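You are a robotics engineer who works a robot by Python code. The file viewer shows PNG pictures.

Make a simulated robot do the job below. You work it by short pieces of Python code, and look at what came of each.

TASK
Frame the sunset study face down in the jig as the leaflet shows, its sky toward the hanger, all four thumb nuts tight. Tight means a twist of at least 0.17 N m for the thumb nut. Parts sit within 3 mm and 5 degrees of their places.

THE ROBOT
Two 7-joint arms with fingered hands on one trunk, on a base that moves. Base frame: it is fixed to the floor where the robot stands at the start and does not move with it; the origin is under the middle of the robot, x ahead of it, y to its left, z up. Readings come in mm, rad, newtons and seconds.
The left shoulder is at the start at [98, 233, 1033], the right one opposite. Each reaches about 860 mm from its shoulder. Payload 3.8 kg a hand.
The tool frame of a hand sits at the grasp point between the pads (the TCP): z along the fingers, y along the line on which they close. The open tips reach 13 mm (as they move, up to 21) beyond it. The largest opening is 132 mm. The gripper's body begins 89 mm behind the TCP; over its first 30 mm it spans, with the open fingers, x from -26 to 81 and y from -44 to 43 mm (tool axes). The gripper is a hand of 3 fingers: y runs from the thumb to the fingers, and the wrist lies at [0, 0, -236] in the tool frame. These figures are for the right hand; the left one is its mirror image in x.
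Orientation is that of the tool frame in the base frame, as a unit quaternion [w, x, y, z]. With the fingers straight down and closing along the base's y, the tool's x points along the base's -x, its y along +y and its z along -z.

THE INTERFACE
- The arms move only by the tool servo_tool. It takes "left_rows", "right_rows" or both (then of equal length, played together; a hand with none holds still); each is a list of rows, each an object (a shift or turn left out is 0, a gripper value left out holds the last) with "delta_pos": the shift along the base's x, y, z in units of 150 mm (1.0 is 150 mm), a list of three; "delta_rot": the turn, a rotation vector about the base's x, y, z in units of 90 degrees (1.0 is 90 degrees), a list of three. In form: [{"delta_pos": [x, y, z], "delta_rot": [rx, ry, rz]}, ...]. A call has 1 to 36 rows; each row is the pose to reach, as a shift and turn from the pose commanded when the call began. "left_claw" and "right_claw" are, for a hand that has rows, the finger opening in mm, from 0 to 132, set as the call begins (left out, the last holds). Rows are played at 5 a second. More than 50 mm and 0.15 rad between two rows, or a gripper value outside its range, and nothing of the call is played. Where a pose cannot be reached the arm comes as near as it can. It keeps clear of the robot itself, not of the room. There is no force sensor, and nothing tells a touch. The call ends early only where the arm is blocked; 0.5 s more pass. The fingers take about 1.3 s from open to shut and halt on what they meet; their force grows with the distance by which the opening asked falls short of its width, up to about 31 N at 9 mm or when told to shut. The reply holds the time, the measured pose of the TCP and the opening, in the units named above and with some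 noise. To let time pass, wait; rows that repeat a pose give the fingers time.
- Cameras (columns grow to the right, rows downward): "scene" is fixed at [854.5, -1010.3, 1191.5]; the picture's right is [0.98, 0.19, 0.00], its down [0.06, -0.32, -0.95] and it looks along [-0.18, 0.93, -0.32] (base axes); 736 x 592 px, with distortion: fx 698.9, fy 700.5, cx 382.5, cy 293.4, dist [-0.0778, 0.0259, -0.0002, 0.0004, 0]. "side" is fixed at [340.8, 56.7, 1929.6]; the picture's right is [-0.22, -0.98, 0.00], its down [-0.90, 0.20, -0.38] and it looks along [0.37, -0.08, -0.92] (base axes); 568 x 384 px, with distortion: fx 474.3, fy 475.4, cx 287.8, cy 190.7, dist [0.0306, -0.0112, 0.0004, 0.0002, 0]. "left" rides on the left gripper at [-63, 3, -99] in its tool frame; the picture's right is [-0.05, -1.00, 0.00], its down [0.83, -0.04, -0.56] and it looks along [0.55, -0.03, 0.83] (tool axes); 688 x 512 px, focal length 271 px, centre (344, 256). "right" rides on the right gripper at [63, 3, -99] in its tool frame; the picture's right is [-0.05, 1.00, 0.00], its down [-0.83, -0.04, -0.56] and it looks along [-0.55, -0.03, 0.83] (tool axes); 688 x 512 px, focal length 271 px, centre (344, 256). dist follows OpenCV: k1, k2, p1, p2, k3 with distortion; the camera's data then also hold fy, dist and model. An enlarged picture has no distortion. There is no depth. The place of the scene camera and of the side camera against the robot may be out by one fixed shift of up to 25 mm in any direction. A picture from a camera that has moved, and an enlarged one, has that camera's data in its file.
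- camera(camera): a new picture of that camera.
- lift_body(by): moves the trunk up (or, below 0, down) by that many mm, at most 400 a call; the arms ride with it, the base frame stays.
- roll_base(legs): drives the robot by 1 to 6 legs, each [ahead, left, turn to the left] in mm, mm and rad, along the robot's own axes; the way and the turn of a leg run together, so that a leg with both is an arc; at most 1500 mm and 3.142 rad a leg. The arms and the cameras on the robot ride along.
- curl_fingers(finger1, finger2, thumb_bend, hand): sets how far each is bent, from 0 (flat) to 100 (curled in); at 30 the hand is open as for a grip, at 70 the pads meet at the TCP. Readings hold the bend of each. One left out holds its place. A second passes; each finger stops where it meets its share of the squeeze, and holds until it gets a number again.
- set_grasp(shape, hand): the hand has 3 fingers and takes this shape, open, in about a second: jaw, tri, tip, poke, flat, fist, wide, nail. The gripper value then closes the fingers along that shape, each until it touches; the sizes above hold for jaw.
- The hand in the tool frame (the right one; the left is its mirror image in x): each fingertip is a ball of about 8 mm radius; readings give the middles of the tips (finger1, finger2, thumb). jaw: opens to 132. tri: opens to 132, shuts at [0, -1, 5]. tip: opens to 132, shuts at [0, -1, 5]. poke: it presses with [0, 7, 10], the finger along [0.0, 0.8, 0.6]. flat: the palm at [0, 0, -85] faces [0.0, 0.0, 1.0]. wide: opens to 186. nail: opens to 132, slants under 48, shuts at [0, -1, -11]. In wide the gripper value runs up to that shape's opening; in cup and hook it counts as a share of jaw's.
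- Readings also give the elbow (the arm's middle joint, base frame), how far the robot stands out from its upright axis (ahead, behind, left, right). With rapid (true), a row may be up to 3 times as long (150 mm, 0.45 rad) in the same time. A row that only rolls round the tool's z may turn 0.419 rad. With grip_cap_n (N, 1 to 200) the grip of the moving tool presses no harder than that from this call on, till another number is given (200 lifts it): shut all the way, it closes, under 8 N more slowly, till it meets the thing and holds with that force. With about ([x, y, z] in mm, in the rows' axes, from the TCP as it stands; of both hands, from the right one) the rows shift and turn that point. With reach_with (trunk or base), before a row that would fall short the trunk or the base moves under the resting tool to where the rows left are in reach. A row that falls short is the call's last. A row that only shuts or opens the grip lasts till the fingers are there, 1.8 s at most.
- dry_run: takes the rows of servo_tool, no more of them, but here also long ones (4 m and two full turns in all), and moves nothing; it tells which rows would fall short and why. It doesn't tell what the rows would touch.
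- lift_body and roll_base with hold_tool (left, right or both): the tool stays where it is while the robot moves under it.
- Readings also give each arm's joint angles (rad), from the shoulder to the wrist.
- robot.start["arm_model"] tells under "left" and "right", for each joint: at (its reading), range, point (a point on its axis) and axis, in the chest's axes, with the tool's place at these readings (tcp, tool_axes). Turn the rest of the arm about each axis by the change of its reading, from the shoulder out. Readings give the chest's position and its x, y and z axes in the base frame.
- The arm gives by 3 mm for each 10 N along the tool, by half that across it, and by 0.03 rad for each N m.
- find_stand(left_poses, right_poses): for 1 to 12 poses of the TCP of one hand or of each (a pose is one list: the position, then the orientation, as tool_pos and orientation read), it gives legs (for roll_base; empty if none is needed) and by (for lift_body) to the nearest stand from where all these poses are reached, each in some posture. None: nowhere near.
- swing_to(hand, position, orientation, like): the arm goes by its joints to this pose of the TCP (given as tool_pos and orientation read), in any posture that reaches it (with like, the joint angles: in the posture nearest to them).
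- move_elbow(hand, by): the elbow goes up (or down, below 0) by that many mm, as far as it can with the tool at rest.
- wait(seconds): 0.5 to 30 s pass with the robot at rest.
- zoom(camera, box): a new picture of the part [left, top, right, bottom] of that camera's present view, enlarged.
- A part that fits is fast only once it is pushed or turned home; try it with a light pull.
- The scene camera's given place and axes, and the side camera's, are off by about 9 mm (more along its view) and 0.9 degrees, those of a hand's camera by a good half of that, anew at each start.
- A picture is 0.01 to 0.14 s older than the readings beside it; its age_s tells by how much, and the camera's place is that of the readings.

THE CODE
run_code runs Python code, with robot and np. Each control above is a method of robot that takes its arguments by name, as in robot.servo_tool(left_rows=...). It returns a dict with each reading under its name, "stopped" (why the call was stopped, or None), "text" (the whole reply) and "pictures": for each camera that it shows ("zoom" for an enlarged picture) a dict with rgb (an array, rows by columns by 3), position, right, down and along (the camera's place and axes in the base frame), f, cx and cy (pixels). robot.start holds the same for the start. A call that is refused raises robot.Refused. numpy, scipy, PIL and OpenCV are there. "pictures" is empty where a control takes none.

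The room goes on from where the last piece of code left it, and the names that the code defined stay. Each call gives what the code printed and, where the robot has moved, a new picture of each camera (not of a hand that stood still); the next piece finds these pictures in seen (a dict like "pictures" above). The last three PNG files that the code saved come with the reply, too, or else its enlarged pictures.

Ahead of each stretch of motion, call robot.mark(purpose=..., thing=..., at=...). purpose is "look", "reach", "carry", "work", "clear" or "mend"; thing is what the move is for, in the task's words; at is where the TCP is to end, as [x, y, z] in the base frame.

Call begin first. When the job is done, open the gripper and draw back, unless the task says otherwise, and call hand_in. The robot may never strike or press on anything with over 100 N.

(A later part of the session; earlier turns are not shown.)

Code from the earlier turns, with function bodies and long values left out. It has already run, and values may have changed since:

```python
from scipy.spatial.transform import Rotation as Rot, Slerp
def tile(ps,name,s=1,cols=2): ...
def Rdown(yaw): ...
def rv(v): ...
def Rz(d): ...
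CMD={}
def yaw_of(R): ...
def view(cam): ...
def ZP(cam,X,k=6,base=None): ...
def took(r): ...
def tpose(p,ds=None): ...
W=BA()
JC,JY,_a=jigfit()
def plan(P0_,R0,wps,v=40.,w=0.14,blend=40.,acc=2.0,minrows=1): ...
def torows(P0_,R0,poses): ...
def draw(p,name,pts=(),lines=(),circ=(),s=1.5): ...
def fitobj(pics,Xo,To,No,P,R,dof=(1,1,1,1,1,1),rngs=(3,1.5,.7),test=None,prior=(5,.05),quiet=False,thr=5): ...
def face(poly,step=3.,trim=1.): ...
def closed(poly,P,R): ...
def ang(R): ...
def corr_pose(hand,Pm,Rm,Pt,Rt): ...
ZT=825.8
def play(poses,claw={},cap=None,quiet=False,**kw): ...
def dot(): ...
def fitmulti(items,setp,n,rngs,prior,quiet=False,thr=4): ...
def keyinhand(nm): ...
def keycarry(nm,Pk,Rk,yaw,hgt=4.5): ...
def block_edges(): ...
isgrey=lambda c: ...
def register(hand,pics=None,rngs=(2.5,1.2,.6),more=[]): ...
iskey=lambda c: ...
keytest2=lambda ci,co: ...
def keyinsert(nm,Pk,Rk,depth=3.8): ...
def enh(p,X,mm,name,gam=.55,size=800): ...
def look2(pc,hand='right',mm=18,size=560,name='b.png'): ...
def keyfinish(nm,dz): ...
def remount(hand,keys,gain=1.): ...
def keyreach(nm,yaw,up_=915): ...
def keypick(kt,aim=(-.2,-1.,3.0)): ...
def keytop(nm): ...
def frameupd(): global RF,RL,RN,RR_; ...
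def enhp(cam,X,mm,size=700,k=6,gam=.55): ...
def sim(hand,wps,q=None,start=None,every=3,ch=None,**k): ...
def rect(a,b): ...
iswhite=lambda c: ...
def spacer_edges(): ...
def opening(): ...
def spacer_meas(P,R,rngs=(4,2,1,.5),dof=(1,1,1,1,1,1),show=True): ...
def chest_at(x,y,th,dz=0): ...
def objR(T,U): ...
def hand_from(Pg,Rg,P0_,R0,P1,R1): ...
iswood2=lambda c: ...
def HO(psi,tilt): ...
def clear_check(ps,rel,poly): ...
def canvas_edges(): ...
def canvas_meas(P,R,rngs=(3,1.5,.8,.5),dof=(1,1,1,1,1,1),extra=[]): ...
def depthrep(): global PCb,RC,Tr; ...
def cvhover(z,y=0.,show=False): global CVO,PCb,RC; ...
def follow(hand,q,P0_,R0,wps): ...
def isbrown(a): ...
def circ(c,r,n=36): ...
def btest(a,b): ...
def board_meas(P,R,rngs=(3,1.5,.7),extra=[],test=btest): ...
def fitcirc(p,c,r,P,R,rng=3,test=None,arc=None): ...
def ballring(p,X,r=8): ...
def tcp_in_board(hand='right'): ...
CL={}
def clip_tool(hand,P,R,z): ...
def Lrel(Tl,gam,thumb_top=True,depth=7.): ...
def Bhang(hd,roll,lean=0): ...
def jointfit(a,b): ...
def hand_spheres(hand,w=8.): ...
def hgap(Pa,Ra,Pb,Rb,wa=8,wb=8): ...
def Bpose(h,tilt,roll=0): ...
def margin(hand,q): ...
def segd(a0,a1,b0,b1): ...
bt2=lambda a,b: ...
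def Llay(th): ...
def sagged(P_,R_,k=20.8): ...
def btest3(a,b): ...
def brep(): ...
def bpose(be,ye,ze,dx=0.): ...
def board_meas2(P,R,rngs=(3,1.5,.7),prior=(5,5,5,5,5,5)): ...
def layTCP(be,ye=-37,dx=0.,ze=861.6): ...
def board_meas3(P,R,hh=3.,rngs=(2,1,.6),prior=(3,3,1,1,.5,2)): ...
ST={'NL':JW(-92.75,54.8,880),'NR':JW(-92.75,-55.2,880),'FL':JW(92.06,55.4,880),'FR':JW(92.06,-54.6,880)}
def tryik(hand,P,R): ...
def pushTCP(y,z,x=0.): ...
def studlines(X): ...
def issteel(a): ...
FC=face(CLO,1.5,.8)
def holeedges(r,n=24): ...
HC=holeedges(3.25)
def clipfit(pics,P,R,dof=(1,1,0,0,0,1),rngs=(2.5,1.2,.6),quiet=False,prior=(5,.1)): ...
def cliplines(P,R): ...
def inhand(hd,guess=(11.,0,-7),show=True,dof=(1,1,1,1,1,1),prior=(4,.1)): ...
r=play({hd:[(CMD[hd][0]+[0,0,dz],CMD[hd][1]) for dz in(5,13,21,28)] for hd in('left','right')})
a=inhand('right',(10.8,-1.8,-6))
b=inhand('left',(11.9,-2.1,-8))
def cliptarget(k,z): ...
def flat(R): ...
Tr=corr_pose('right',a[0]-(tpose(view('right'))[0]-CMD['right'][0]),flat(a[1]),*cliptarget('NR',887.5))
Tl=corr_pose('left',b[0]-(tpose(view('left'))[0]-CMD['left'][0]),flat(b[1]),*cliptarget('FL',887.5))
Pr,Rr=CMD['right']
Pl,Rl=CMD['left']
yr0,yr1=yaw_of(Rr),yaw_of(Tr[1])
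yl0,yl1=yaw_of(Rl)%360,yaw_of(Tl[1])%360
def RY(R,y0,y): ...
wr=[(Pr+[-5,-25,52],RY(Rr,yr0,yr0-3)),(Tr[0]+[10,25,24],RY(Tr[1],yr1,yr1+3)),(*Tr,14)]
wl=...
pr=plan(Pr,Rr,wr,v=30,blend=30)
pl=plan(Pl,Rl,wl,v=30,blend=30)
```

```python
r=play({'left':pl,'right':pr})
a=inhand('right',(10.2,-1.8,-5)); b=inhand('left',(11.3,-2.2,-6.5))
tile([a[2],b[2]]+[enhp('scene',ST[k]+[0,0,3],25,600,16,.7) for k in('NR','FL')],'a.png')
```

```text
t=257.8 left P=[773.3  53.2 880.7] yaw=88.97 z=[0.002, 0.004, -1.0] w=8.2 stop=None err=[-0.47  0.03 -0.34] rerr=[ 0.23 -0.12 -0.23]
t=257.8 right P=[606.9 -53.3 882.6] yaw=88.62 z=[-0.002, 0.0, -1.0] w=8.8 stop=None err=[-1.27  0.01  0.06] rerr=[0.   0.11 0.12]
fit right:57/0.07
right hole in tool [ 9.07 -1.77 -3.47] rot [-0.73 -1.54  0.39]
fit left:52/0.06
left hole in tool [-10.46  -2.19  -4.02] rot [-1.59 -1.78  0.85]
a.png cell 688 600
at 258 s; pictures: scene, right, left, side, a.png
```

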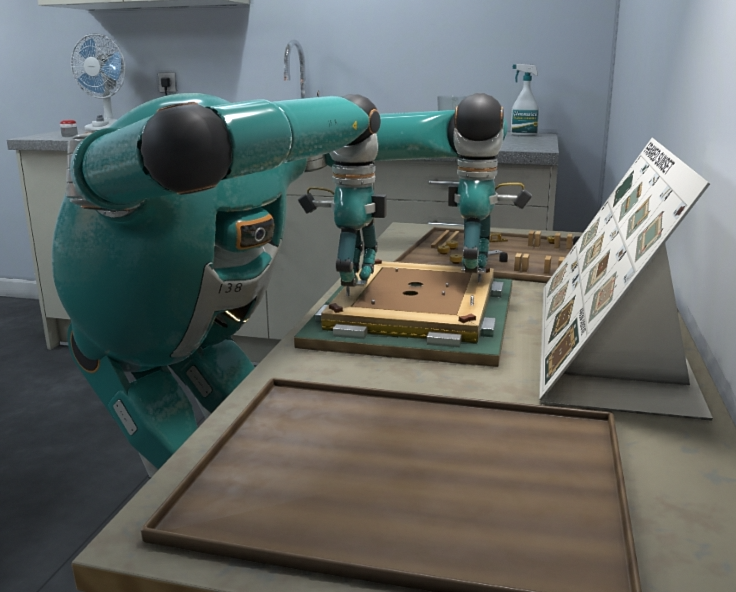

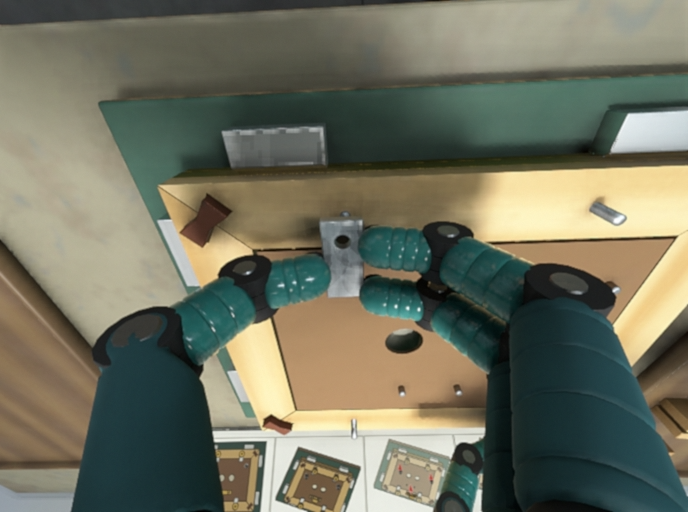

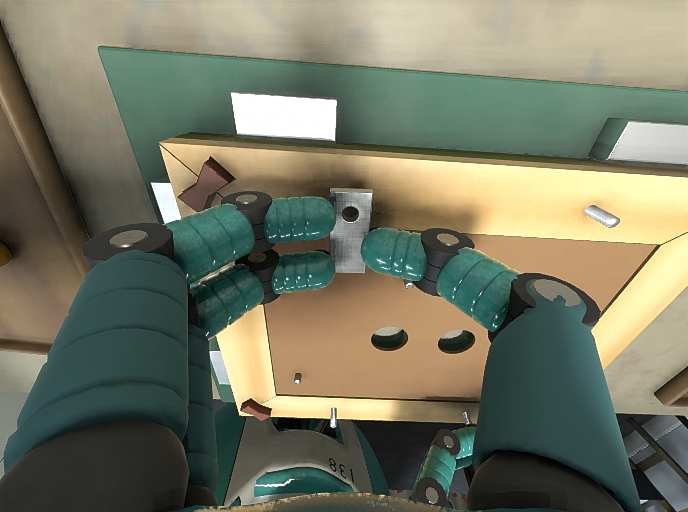

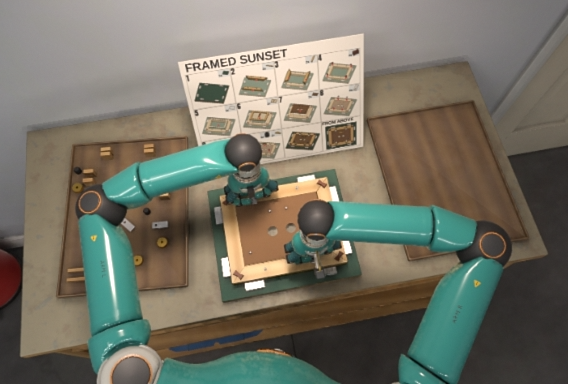

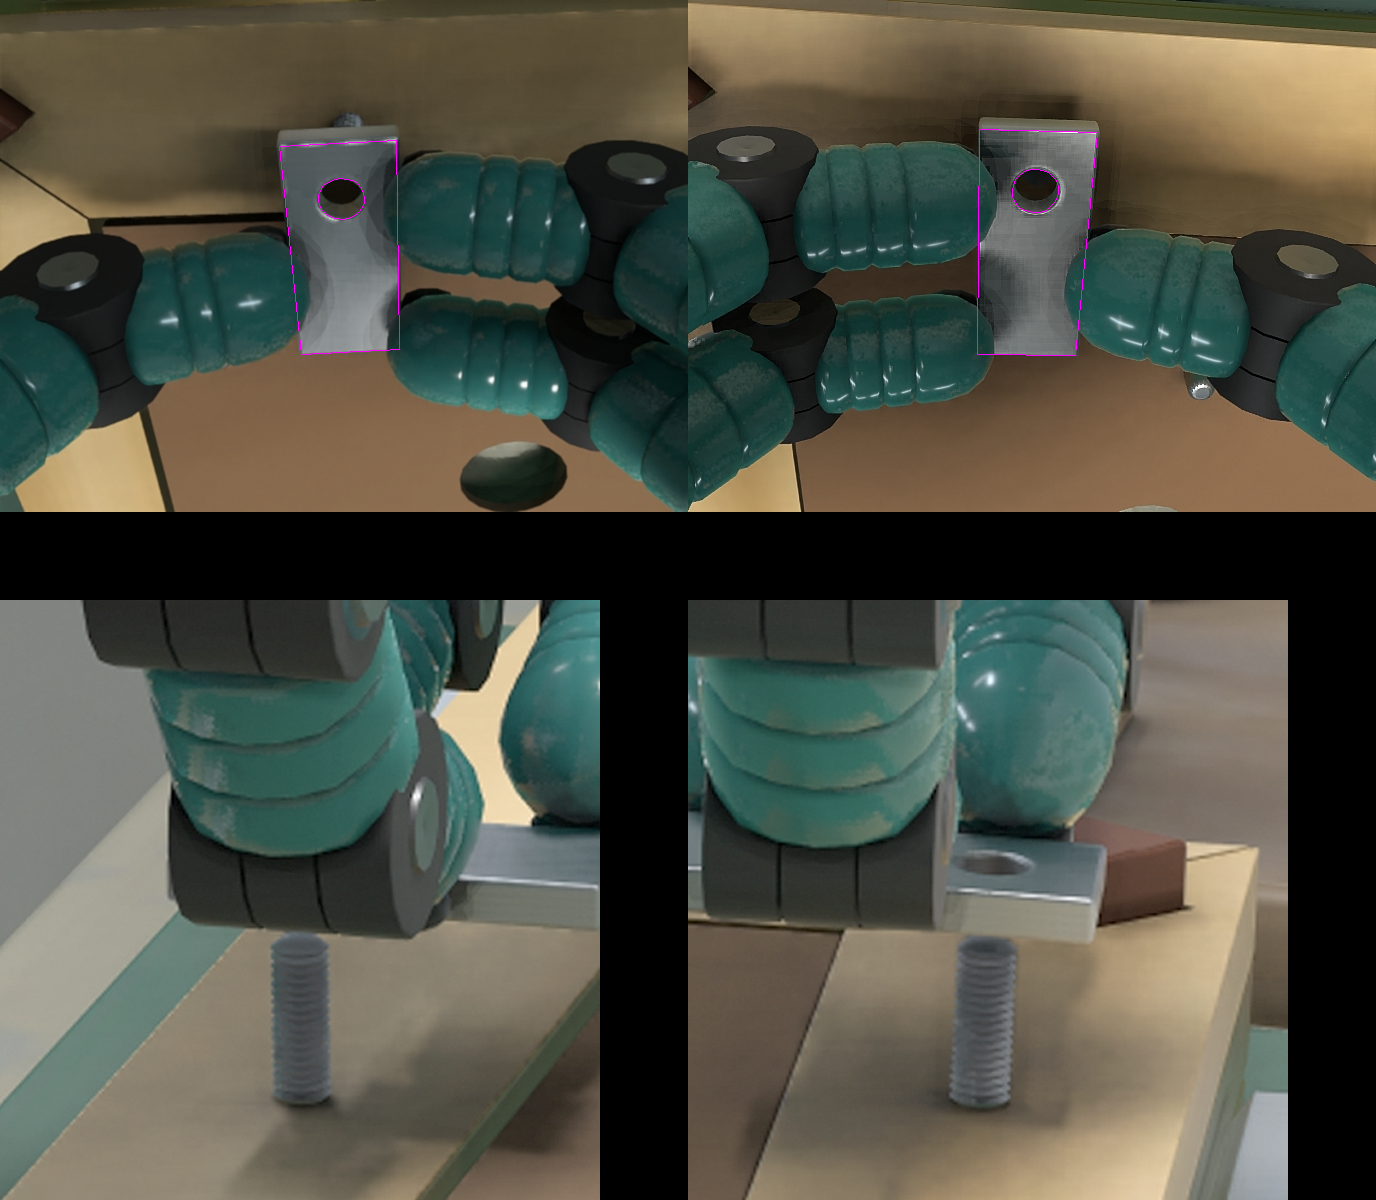

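```python
def clipjoint(hd,P,R,reg=True,show=True):
    if reg: register(hd)
    ph=ZP(hd,P+R@[9.6,0,0],2.8); psn=enhp('scene',P+R@[9.6,0,0],26,700,16,1.)
    X,T,N=[np.concatenate([u,v]) for u,v in zip(FC,HC)]
    st=[1.0]
    def setp(x): st[0]=1+x[6]/100; return P+x[:3],rv(x[3:6]/100)@R@np.diag([1,st[0],1])
    th=lambda a,b:issteel(a) and a.sum()>b.sum()+25
    ts=lambda a,b:issteel(a) and np.abs(a-b).sum()>25
    P2,R2=fitmulti(lambda P_,R_:[(ph,X,T,N,th),(psn,X,T,N,ts)],setp,7,(1.5,.8,.5),np.array([3,3,3,2,2,3,3.]),thr=4)
    ims=[draw(p,None,lines=cliplines(P2,R2)+studlines(ST[k]+[0,0,.8]),s=1) for p in(ph,psn) for k in[min(ST,key=lambda k:np.linalg.norm(ST[k]-P2))]]
    return P2,R2@np.diag([1,1/st[0],1]),ims
ims=[]; MM={}
for hd,k,v in(('right','NR',a),('left','FL',b)):
    key0=tpose(view(hd)); rel=((v[0]-key0[0])@key0[1],key0[1].T@v[1])
    register(hd); Pq,Rq=tpose(view(hd)); print('tool-cmd',Pq-CMD[hd][0])
    P2,R2,im=clipjoint(hd,Pq+Rq@rel[0],Rq@rel[1],False); MM[hd]=(P2,R2); ims+=im
    print(hd,'hole-stud',P2-ST[k],ang(R2),'in tool',(P2-Pq)@Rq)
tile(ims,'a.png')
```

```text
fit right:65/0.09 right:80/0.08 right:140/0.07 right:92/0.06 right:34/0.05 right:41/0.12 right:18/0.13 right:42/0.10 x [ 1.52 -0.79 -0.48  0.1   0.32  0.08]
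tool-cmd [ 0.51 -1.34 -0.63]
fit right:48/0.08 scene:9/0.01 x [-0.22 -0.02  0.27 -0.2   0.12 -0.04 -1.01]
right hole-stud [ 1.45 -1.4   6.5 ] [-0.91 -1.17  0.8 ] in tool [ 9.29 -1.8  -3.74]
fit left:60/0.16 left:88/0.05 left:148/0.09 left:105/0.07 left:21/0.02 left:51/0.46 left:16/0.17 left:30/0.09 left:1/0.03 x [ 0.2   0.1  -0.83 -0.35 -0.26 -0.05]
tool-cmd [ 0.15  0.12 -0.85]
fit left:60/0.14 scene:50/0.18 x [ 0.62 -0.08  0.89 -1.9  -0.66  0.03 -3.03]
left hole-stud [-0.14  0.12  5.94] [179.88   1.19  -0.57] in tool [-11.08  -2.26  -4.91]
a.png cell 700 700
at 258 s; pictures: a.png
```

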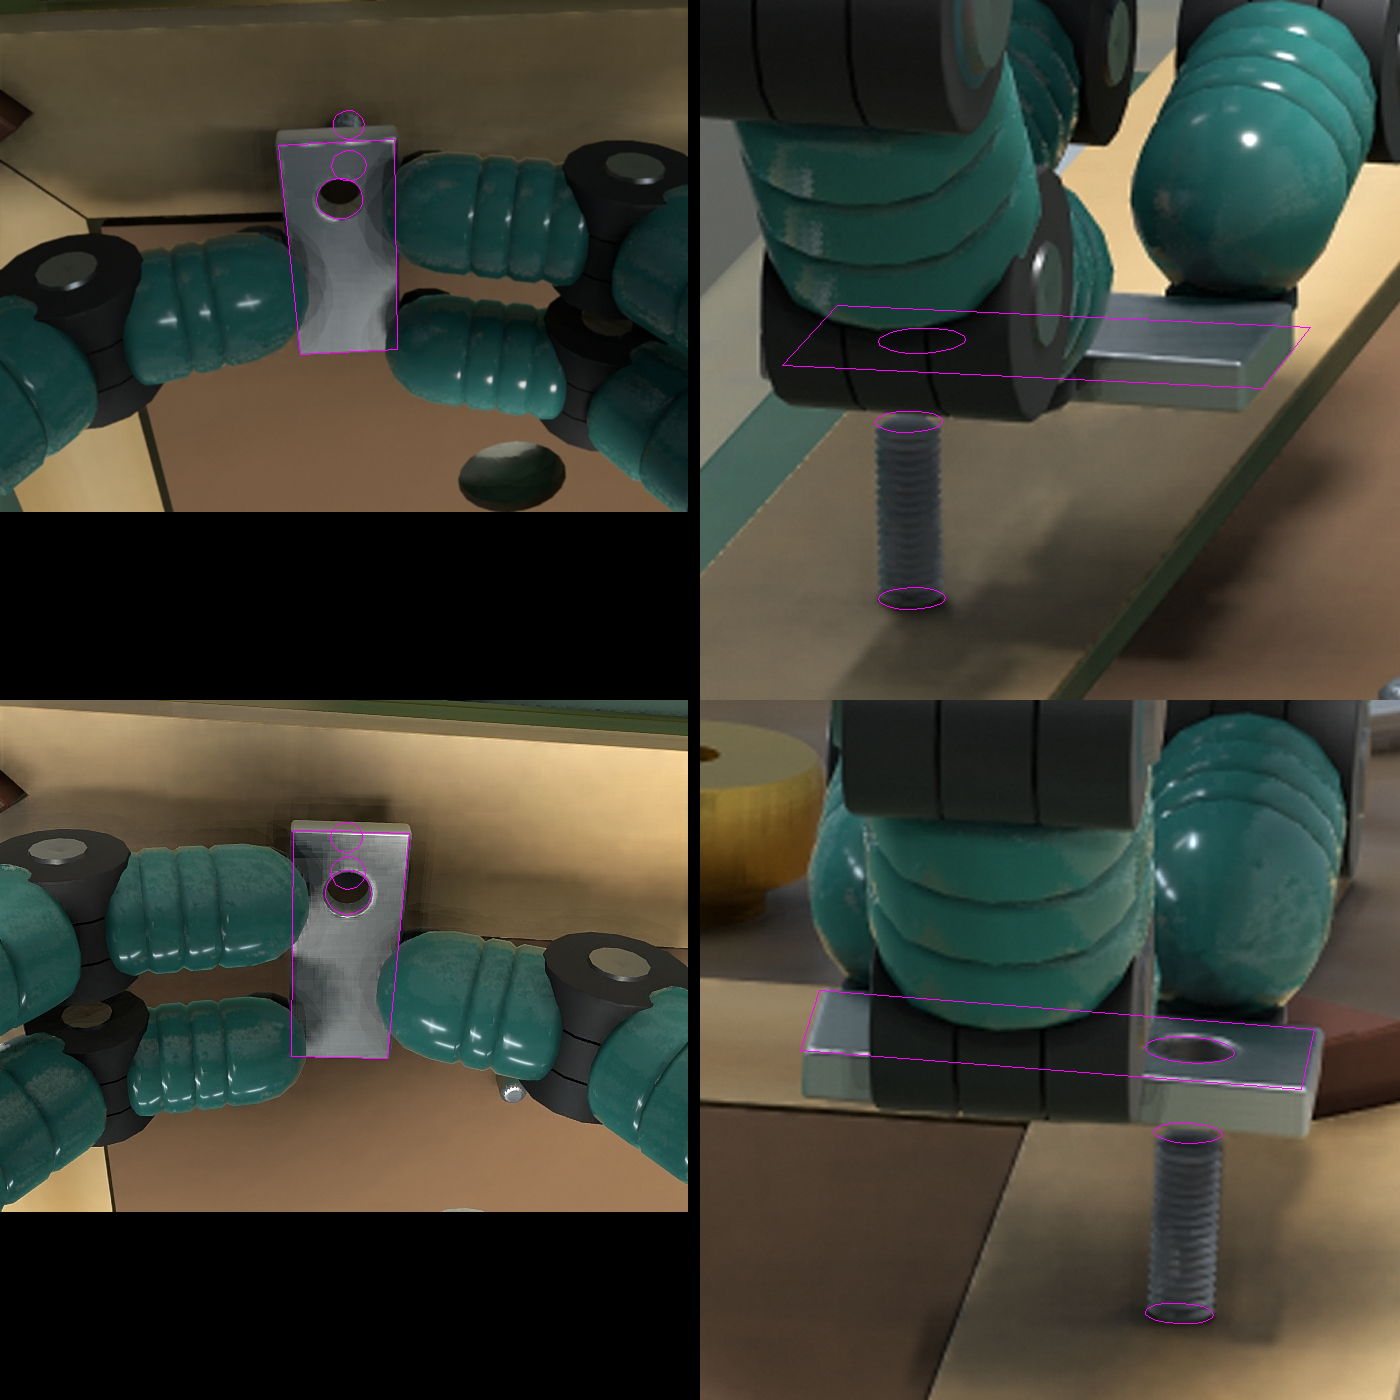

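```python
CLO=np.array([[-8.75,-7.9,0],[28.05,-7.9,0],[28.05,7.9,0],[-8.75,7.9,0]]); FC=face(CLO,1.5,.8)
P2,R2,im=clipjoint('right',MM['right'][0]+[-1.5,0.1,1.7],MM['right'][1],False); MM['right']=(P2,R2); print(P2-ST['NR'],ang(R2))
P2,R2,im2=clipjoint('left',MM['left'][0]+[.3,0,0],MM['left'][1],False); MM['left']=(P2,R2); print(P2-ST['FL'],ang(R2))
tile(im+im2,'a.png')
```

```text
fit right:56/0.04 scene:16/0.09 x [ 0.06 -0.    0.95  0.    4.29 -0.06 -3.87]
[ 0.01 -1.3   9.15] [-0.95  1.29  0.79]
fit left:55/0.14 scene:50/0.12 x [-0.2   0.04  0.02 -0.08 -0.26 -0.07 -3.67]
[-0.04  0.16  5.96] [179.84   1.04  -0.52]
a.png cell 700 700
at 258 s; pictures: a.png
```

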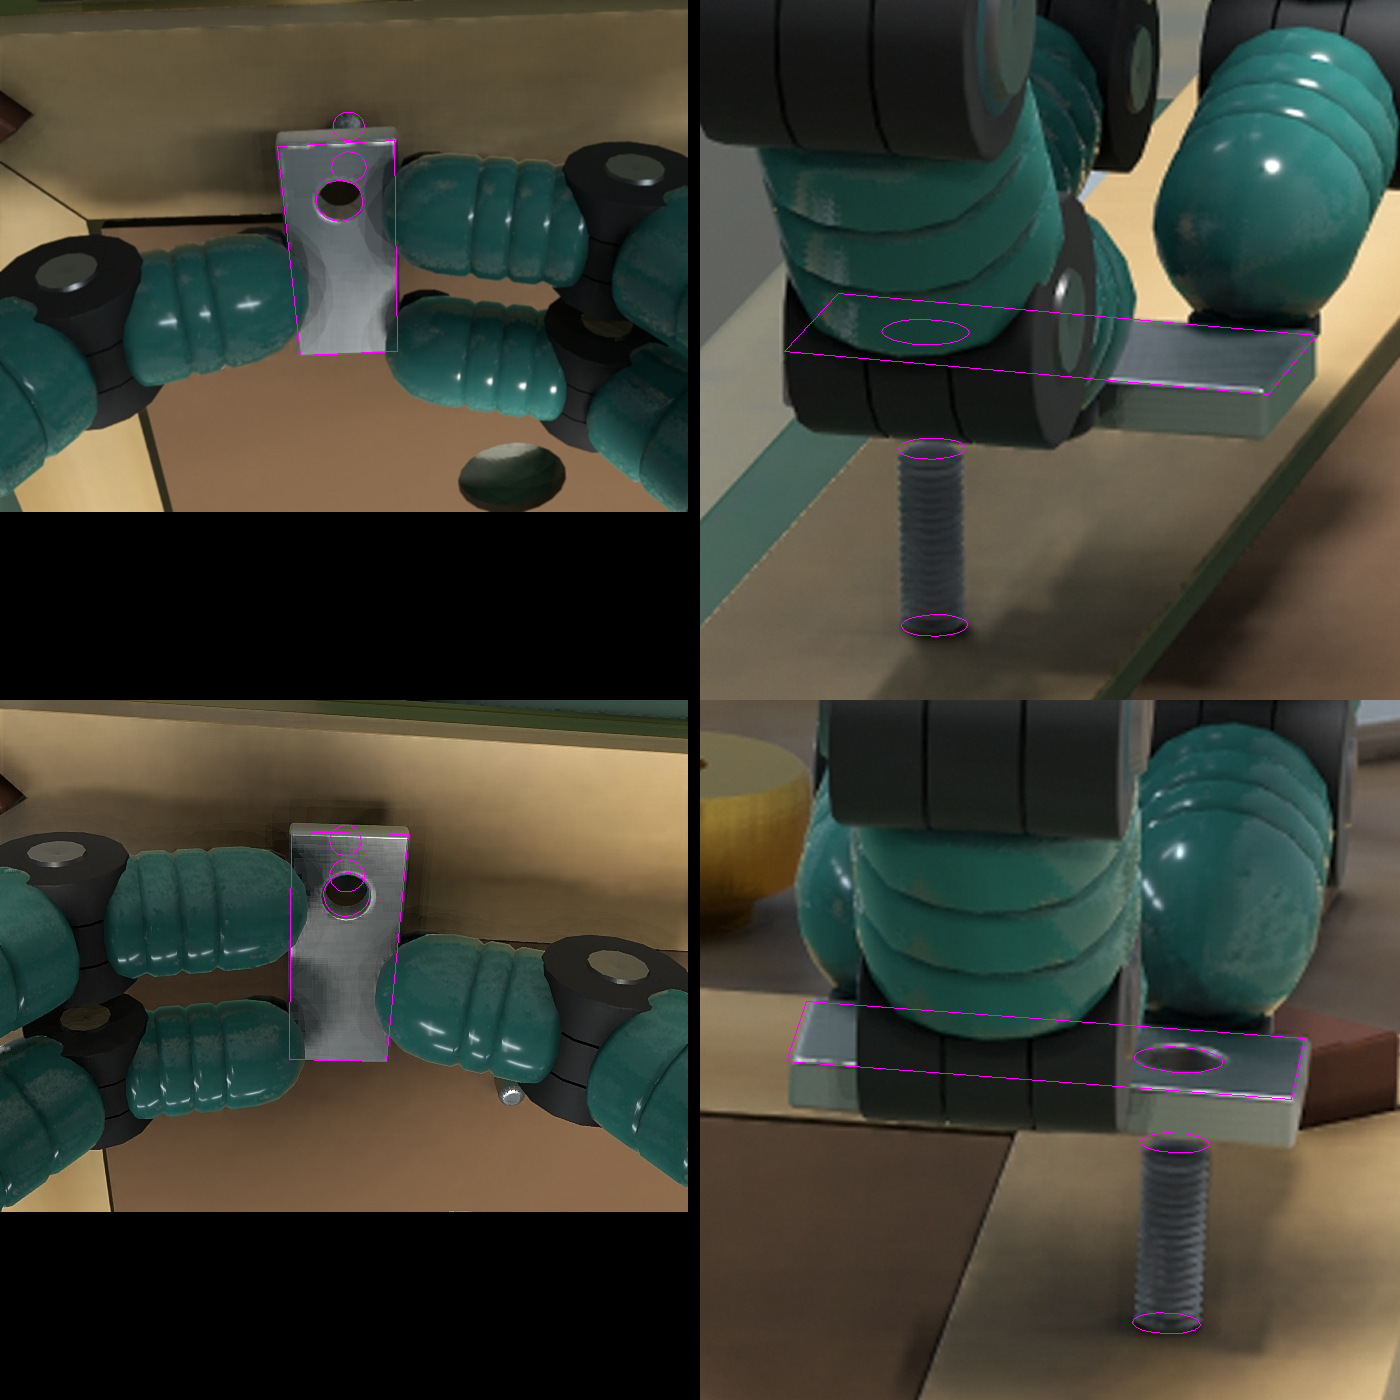

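```python
Pr,Rr=CMD['right']; Pl,Rl=CMD['left']
pr=[(Pr+[0,1.3*f,dz],Rr) for f,dz in((.6,-1),(1,-2.5),(1,-4.2),(1,-5.8),(1,-7.3))]
pl=[(Pl+[0,-.15,dz],Rl) for dz in(-.5,-1.3,-2.5,-3.6,-4.6)]
r=play({'left':pl,'right':pr})
tile([ZP('right',ST['NR'],4),ZP('left',ST['FL'],4)]+[enhp('scene',ST[k]+[0,0,-2],25,600,16,.7) for k in('NR','FL')],'a.png')
```

```text
t=259.0 left P=[773.9  51.8 876.4] yaw=88.97 z=[0.002, 0.004, -1.0] w=7.1 stop=None err=[ 0.13 -1.22 -0.04] rerr=[ 0.23 -0.12 -0.23]
t=259.0 right P=[607.2 -52.4 875. ] yaw=88.51 z=[-0.002, 0.0, -1.0] w=8.8 stop=None err=[-0.97 -0.39 -0.24] rerr=[0.   0.11 0.  ]
a.png cell 688 600
at 259 s; pictures: scene, right, left, side, a.png
```

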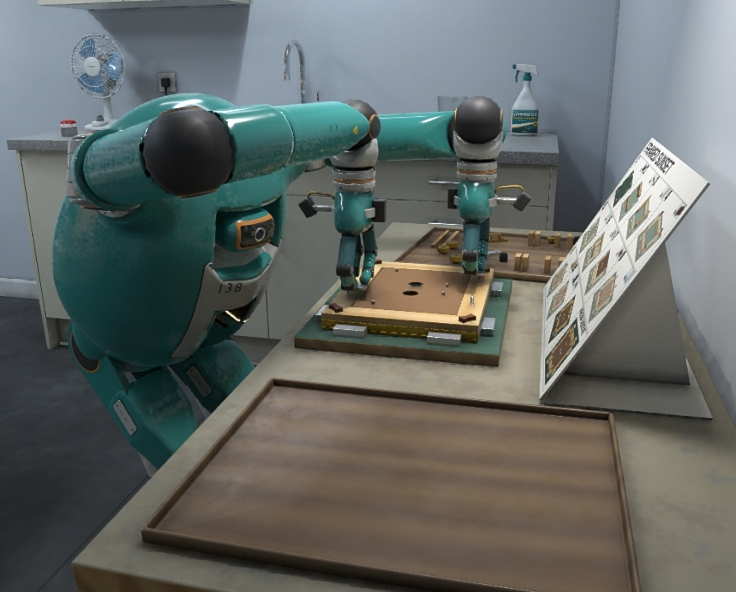

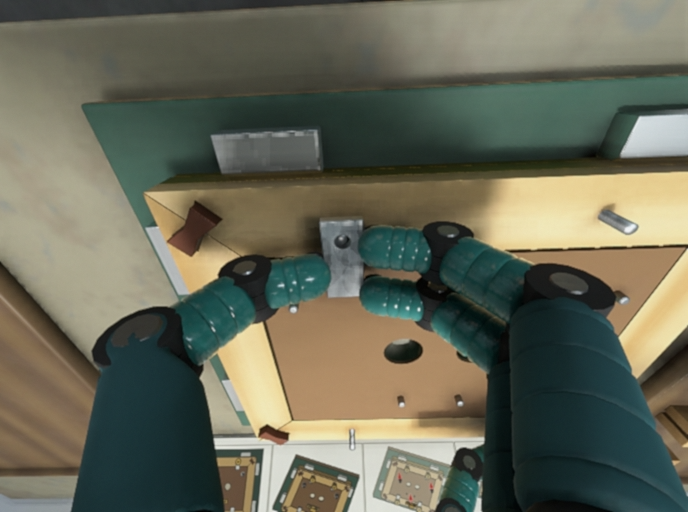

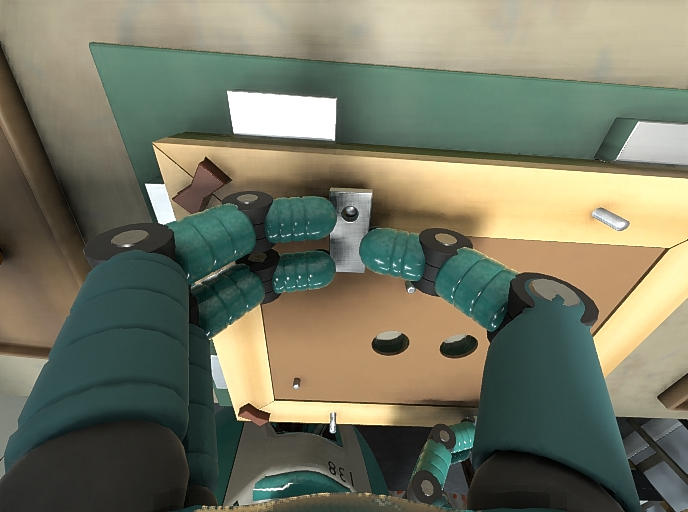

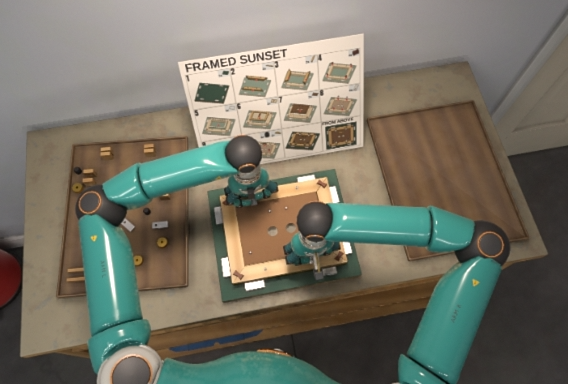

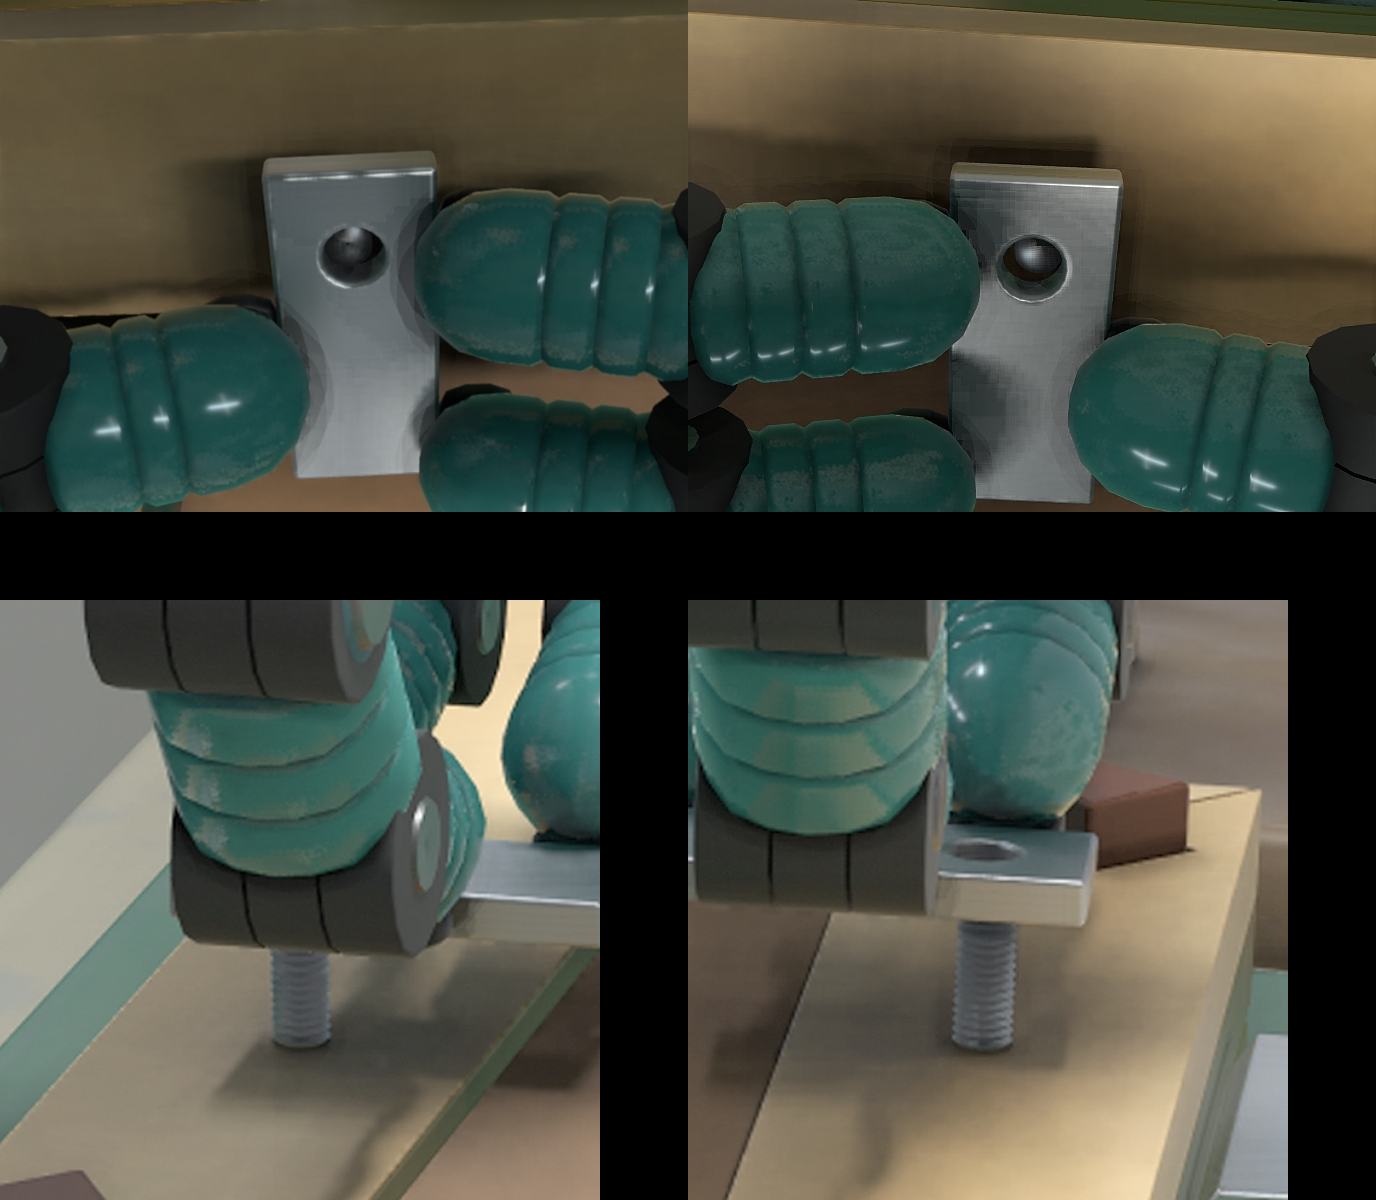

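```python
Pr,Rr=CMD['right']; Pl,Rl=CMD['left']
pr=[(Pr+[0,0,-11.6*f],Rr) for f in(.25,.55,.82,1)]
pl=[(Pl+[.25,-.25,-11.9*f],Rl) for f in(.25,.55,.82,1)]
r=play({'left':pl,'right':pr})
robot.mark(purpose='clear',thing='clip',at=(CMD['right'][0]+[0,0,30]).tolist())
r=play({hd:[CMD[hd]]*3 for hd in('left','right')},{'left':25,'right':25})
for hd in('left','right'): print(r[hd+'_grip_width'],r[hd+'_fingertips'])
tile([ZP('right',ST['NR']-[0,0,8],3),ZP('left',ST['FL']-[0,0,8],3)]+[enhp('scene',ST[k]+[0,0,-6],25,600,16,.7) for k in('NR','FL')],'a.png')
```

```text
t=260.2 left P=[773.3  52.5 862.8] yaw=88.97 z=[0.004, 0.004, -1.0] w=7.1 stop=None err=[-0.72 -0.27 -1.74] rerr=[ 0.23 -0.23 -0.23]
t=260.2 right P=[607.1 -52.7 862.6] yaw=88.62 z=[-0.002, 0.0, -1.0] w=8.8 stop=None err=[-1.07 -0.69 -1.04] rerr=[0.   0.11 0.12]
t=261.9 left P=[773.2  52.8 862.3] yaw=88.97 z=[0.002, 0.004, -1.0] w=22.7 stop=None err=[-0.82  0.03 -2.24] rerr=[ 0.23 -0.12 -0.23]
t=261.9 right P=[607.2 -52.7 862.6] yaw=88.62 z=[-0.002, 0.0, -1.0] w=23.4 stop=None err=[-0.97 -0.69 -1.04] rerr=[0.   0.11 0.12]
22.7 [[-12.1, 20.9, -10.4], [12.2, 21.2, -10.6], [-0.4, -22.3, -12.0]]
23.4 [[11.8, 21.8, -10.9], [-11.8, 19.9, -10.1], [0.2, -22.5, -12.1]]
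a.png cell 688 600
at 262 s; pictures: scene, right, left, side, a.png
```

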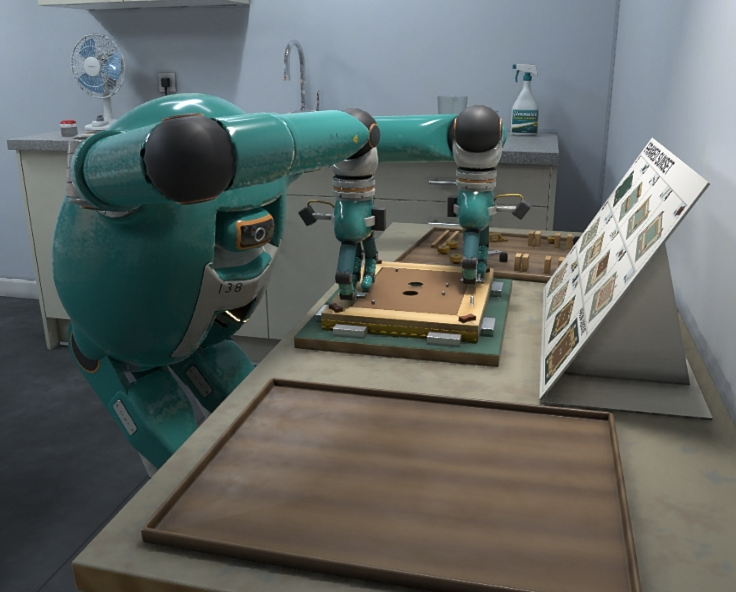

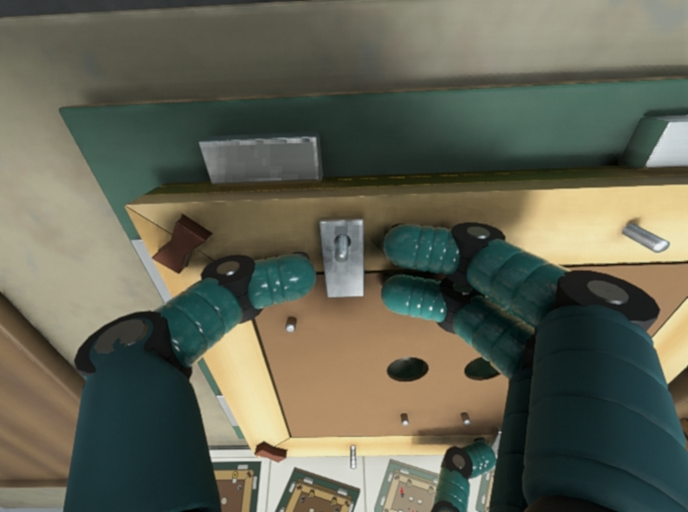

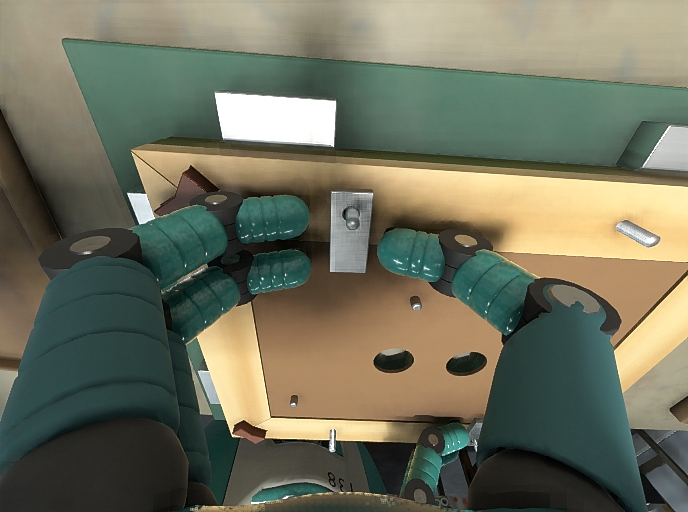

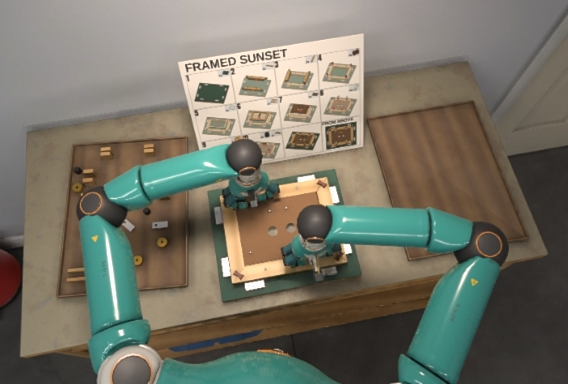

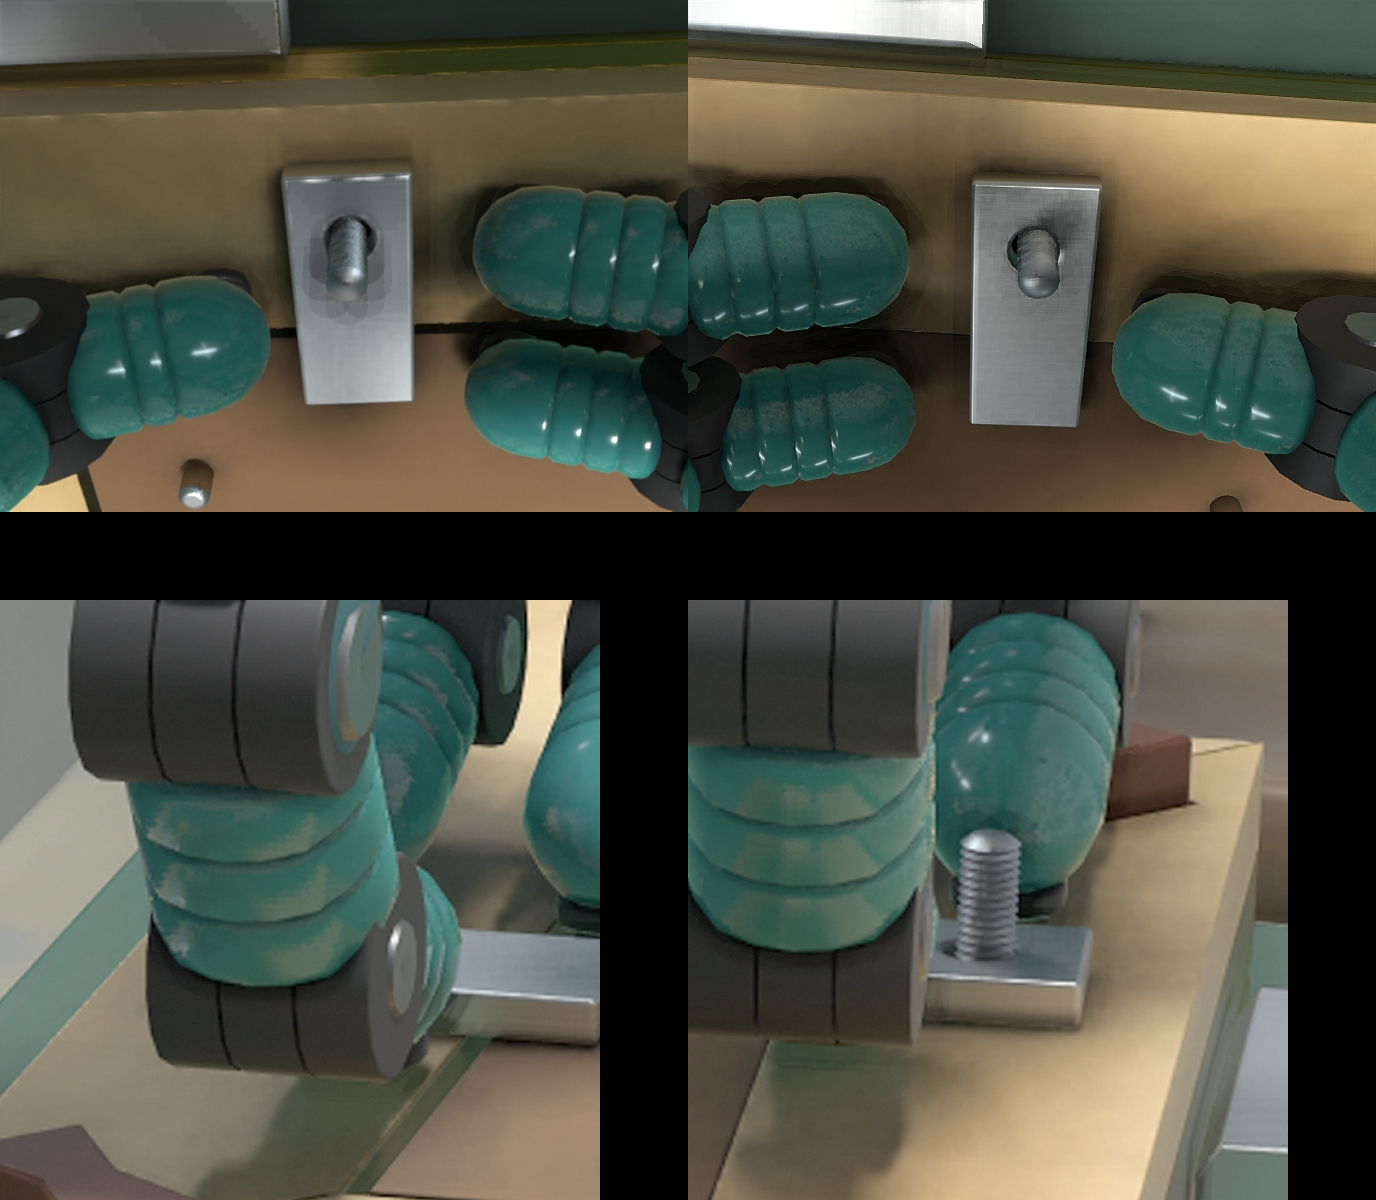

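```python
ims=[enhp('scene',W['n1']-[0,0,7],20,500,18,.7),enhp('side',W['n1']-[0,0,0],20,500,12,.9),enhp('side',np.array([810,300,840.]),70,500,5,.9)]
def nutlines(X,r=12.5,h=14.): return [closed(circ((0,0),r,32),X,np.eye(3)),closed(circ((0,0),r,32),X-[0,0,10],np.eye(3)),closed(circ((0,0),7,32),X-[0,0,h],np.eye(3)),closed(circ((0,0),2.7,16),X,np.eye(3))]
Xn=np.array([*W['n1'][:2],ZT+14])
tile([draw(p,None,lines=nutlines(Xn),s=1) for p in ims],'a.png',cols=3)
p=ims[2]
for k in('n1','n2','n3'):
    print(k,*tryik('right',np.array([*W[k][:2],842.]),Rdown(215)))
```

```text
a.png cell 500 500
n1 [ 2.43 -0.32 -1.39  0.48  1.8  -1.56 -2.79] 0.1
n2 [ 2.56 -0.4  -1.57  0.49  2.07 -1.44 -2.72] 13.2
n3 [ 2.57 -0.4  -1.57  0.52  2.07 -1.33 -2.68] 39.8
at 262 s; pictures: a.png
```

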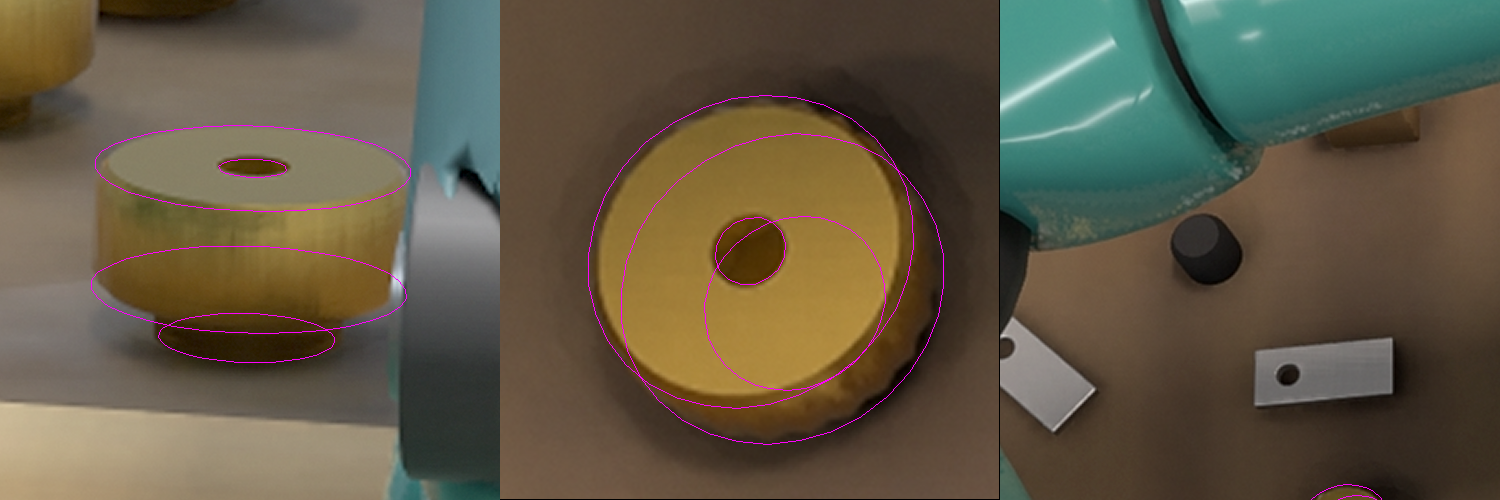

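```python
Pr,Rr=CMD['right']; Pl,Rl=CMD['left']
Pw,Rw=clip_tool('left',*CL['c3'],905); Pw=Pw+[30,62,0]
pl=plan(Pl,Rl,[(Pl+[0,0,36],Rl,16),(Pl+[5,60,52],RY(Rl,0,5)),(Pw,Rw)],blend=15)
pr=plan(Pr,Rr,[(Pr+[0,0,30],Rr,16),(Pr+[25,15,48],Rr)],blend=10)
robot.mark(purpose='reach',thing='clip',at=clip_tool('left',*CL['c3'],823)[0].tolist())
r=play({'left':pl,'right':pr})
robot.mark(purpose='reach',thing='thumb nut',at=[*W['n1'][:2],842.])
r=took(robot.set_grasp(shape='tri',hand='right'))
Rn=Rdown(205); Pn=np.array([*W['n1'][:2],872.])-Rn@[0,1.5,0]
Pr,Rr=CMD['right']
wr=[((Pr+Pn)/2+[0,0,28],Rdown(150)),(Pn+[-5,-25,28],Rdown(197)),(Pn,Rn,18)]
pr=plan(Pr,Rr,wr,blend=30); print(len(pr),min(hgap(*CMD['left'],*p_,26,60)[0] for p_ in pr))
print(robot.dry_run(right_rows=torows(Pr,Rr,pr))['text']); dot()
```

```text
t=265.1 left P=[823.6 426.7 903.1] yaw=128.43 z=[0.001, -0.004, -1.0] w=22.7 stop=None err=[ 0.61  0.53 -1.9 ] rerr=[-0.22 -0.08 -0.07]
t=265.1 right P=[633.2 -37.5 909.9] yaw=88.51 z=[-0.002, 0.0, -1.0] w=23.4 stop=None err=[ 0.03 -0.49 -1.74] rerr=[0.   0.11 0.  ]
18 82.7
every row is in reach
right fingertips at the last pose, as now bent (base frame): [[669.0, 244.0, 865.0], [658.0, 265.0, 865.0], [794.0, 316.0, 866.0]]
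at 266 s; pictures: scene, right, left, side, dot.png
```

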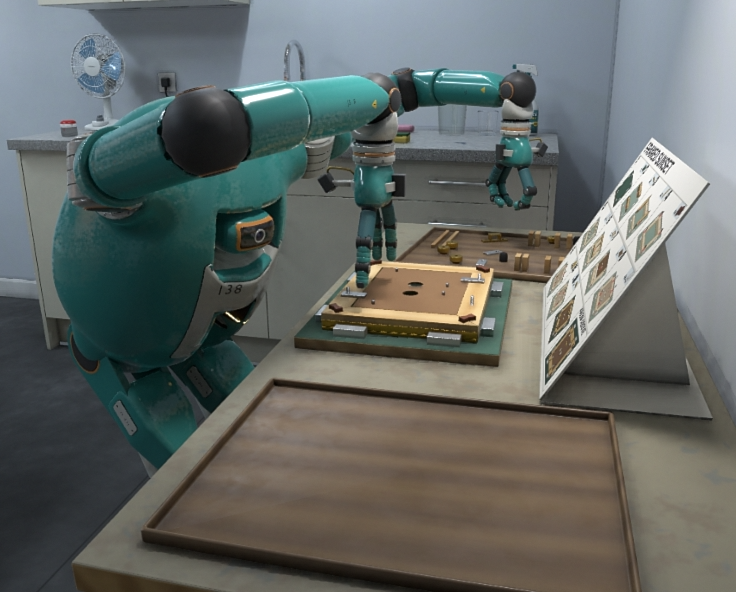

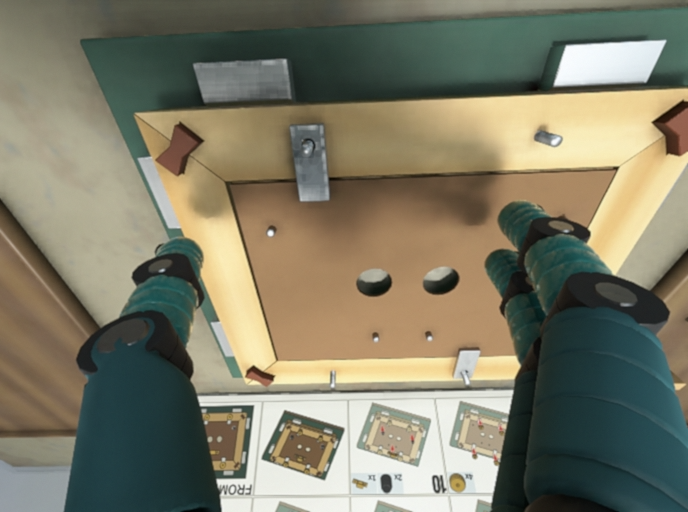

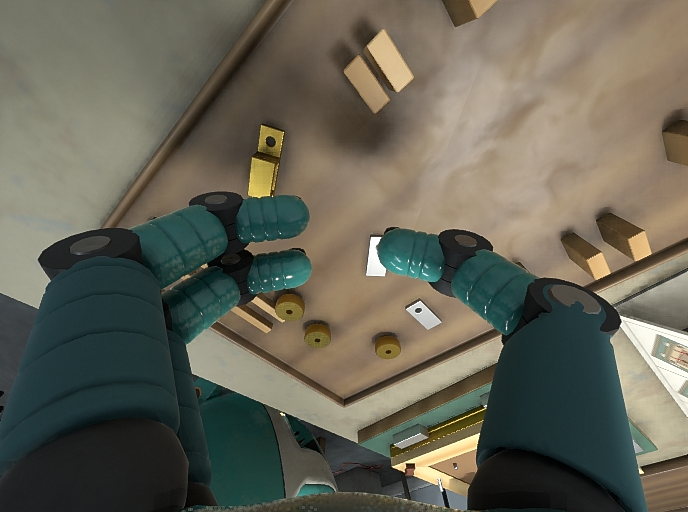

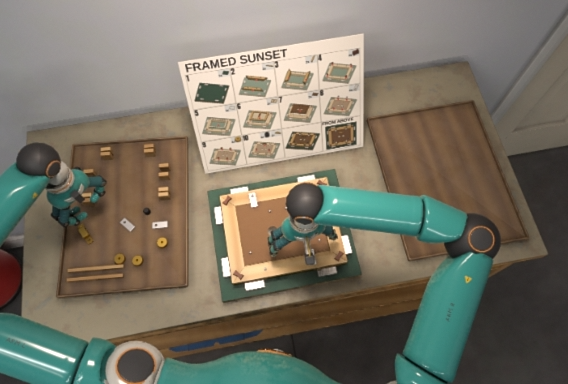

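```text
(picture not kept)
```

```python
KEEP={}
for k,X in dict(hang=np.array([790,465,835.]),b1=W['bump'],n2=W['n2'],n3=W['n3'],posts=np.array([850,285,845.])).items():
    KEEP[k]=(enhp('scene',X,40,700,12,.8),enhp('side',X,40,700,8,.9))
r=play({'right':pr},{'right':33})
print(r['right_grip_width'],r['right_fingertips'],r['right_joint angles'],r['chest position'])
NT=[np.concatenate([u,v]) for u,v in zip((lambda h:(h[0],h[1],-h[2]))(holeedges(11.6,48)),holeedges(2.75,16))]
def isbrass(a): return a[0]>a[2]*1.35 and a[1]>a[2]*1.25 and a[1]>a[0]*.72
def nutfit(pics,P,R=np.eye(3),dof=(1,1,0,0,0,0),rngs=(2,1,.5),prior=(5,.05)):
    return fitobj(pics,*NT,P,R,dof=dof,rngs=rngs,test=lambda a,b:isbrass(a) and a.sum()>b.sum()+12,prior=prior,thr=3)
Xn=np.array([*W['n1'][:2],ZT+14]); p=ZP('right',Xn,4); Pq,Rq=tpose(p)
P_,_=nutfit([p],Xn); print(P_-Xn,'in tool',(P_-Pq)@Rq,Pq-CMD['right'][0])
tile([draw(p,None,lines=nutlines(P_)+[closed(circ((0,0),11.6),P_,np.eye(3))],s=1),KEEP['posts'][1]],'a.png')
```

```text
t=270.1 right P=[726.2 284.2 871.9] yaw=-155.09 z=[-0.004, 0.0, -1.0] w=32.4 stop=None err=[-1.62 -0.7  -0.1 ] rerr=[ 0.03  0.25 -0.09]
32.4 [[11.6, 24.4, 4.7], [-11.5, 26.1, 5.3], [0.3, -25.2, 3.7]] [2.461, -0.349, -1.206, 0.386, 1.66, -1.653, -2.665] [296.9, 116.6, 1035.9]
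fit right:64/0.05
[-1.3  -0.26  0.  ] in tool [-0.53  1.46 31.89] [-0.97 -0.73 -0.32]
a.png cell 700 700
at 270 s; pictures: scene, right, side, a.png
```

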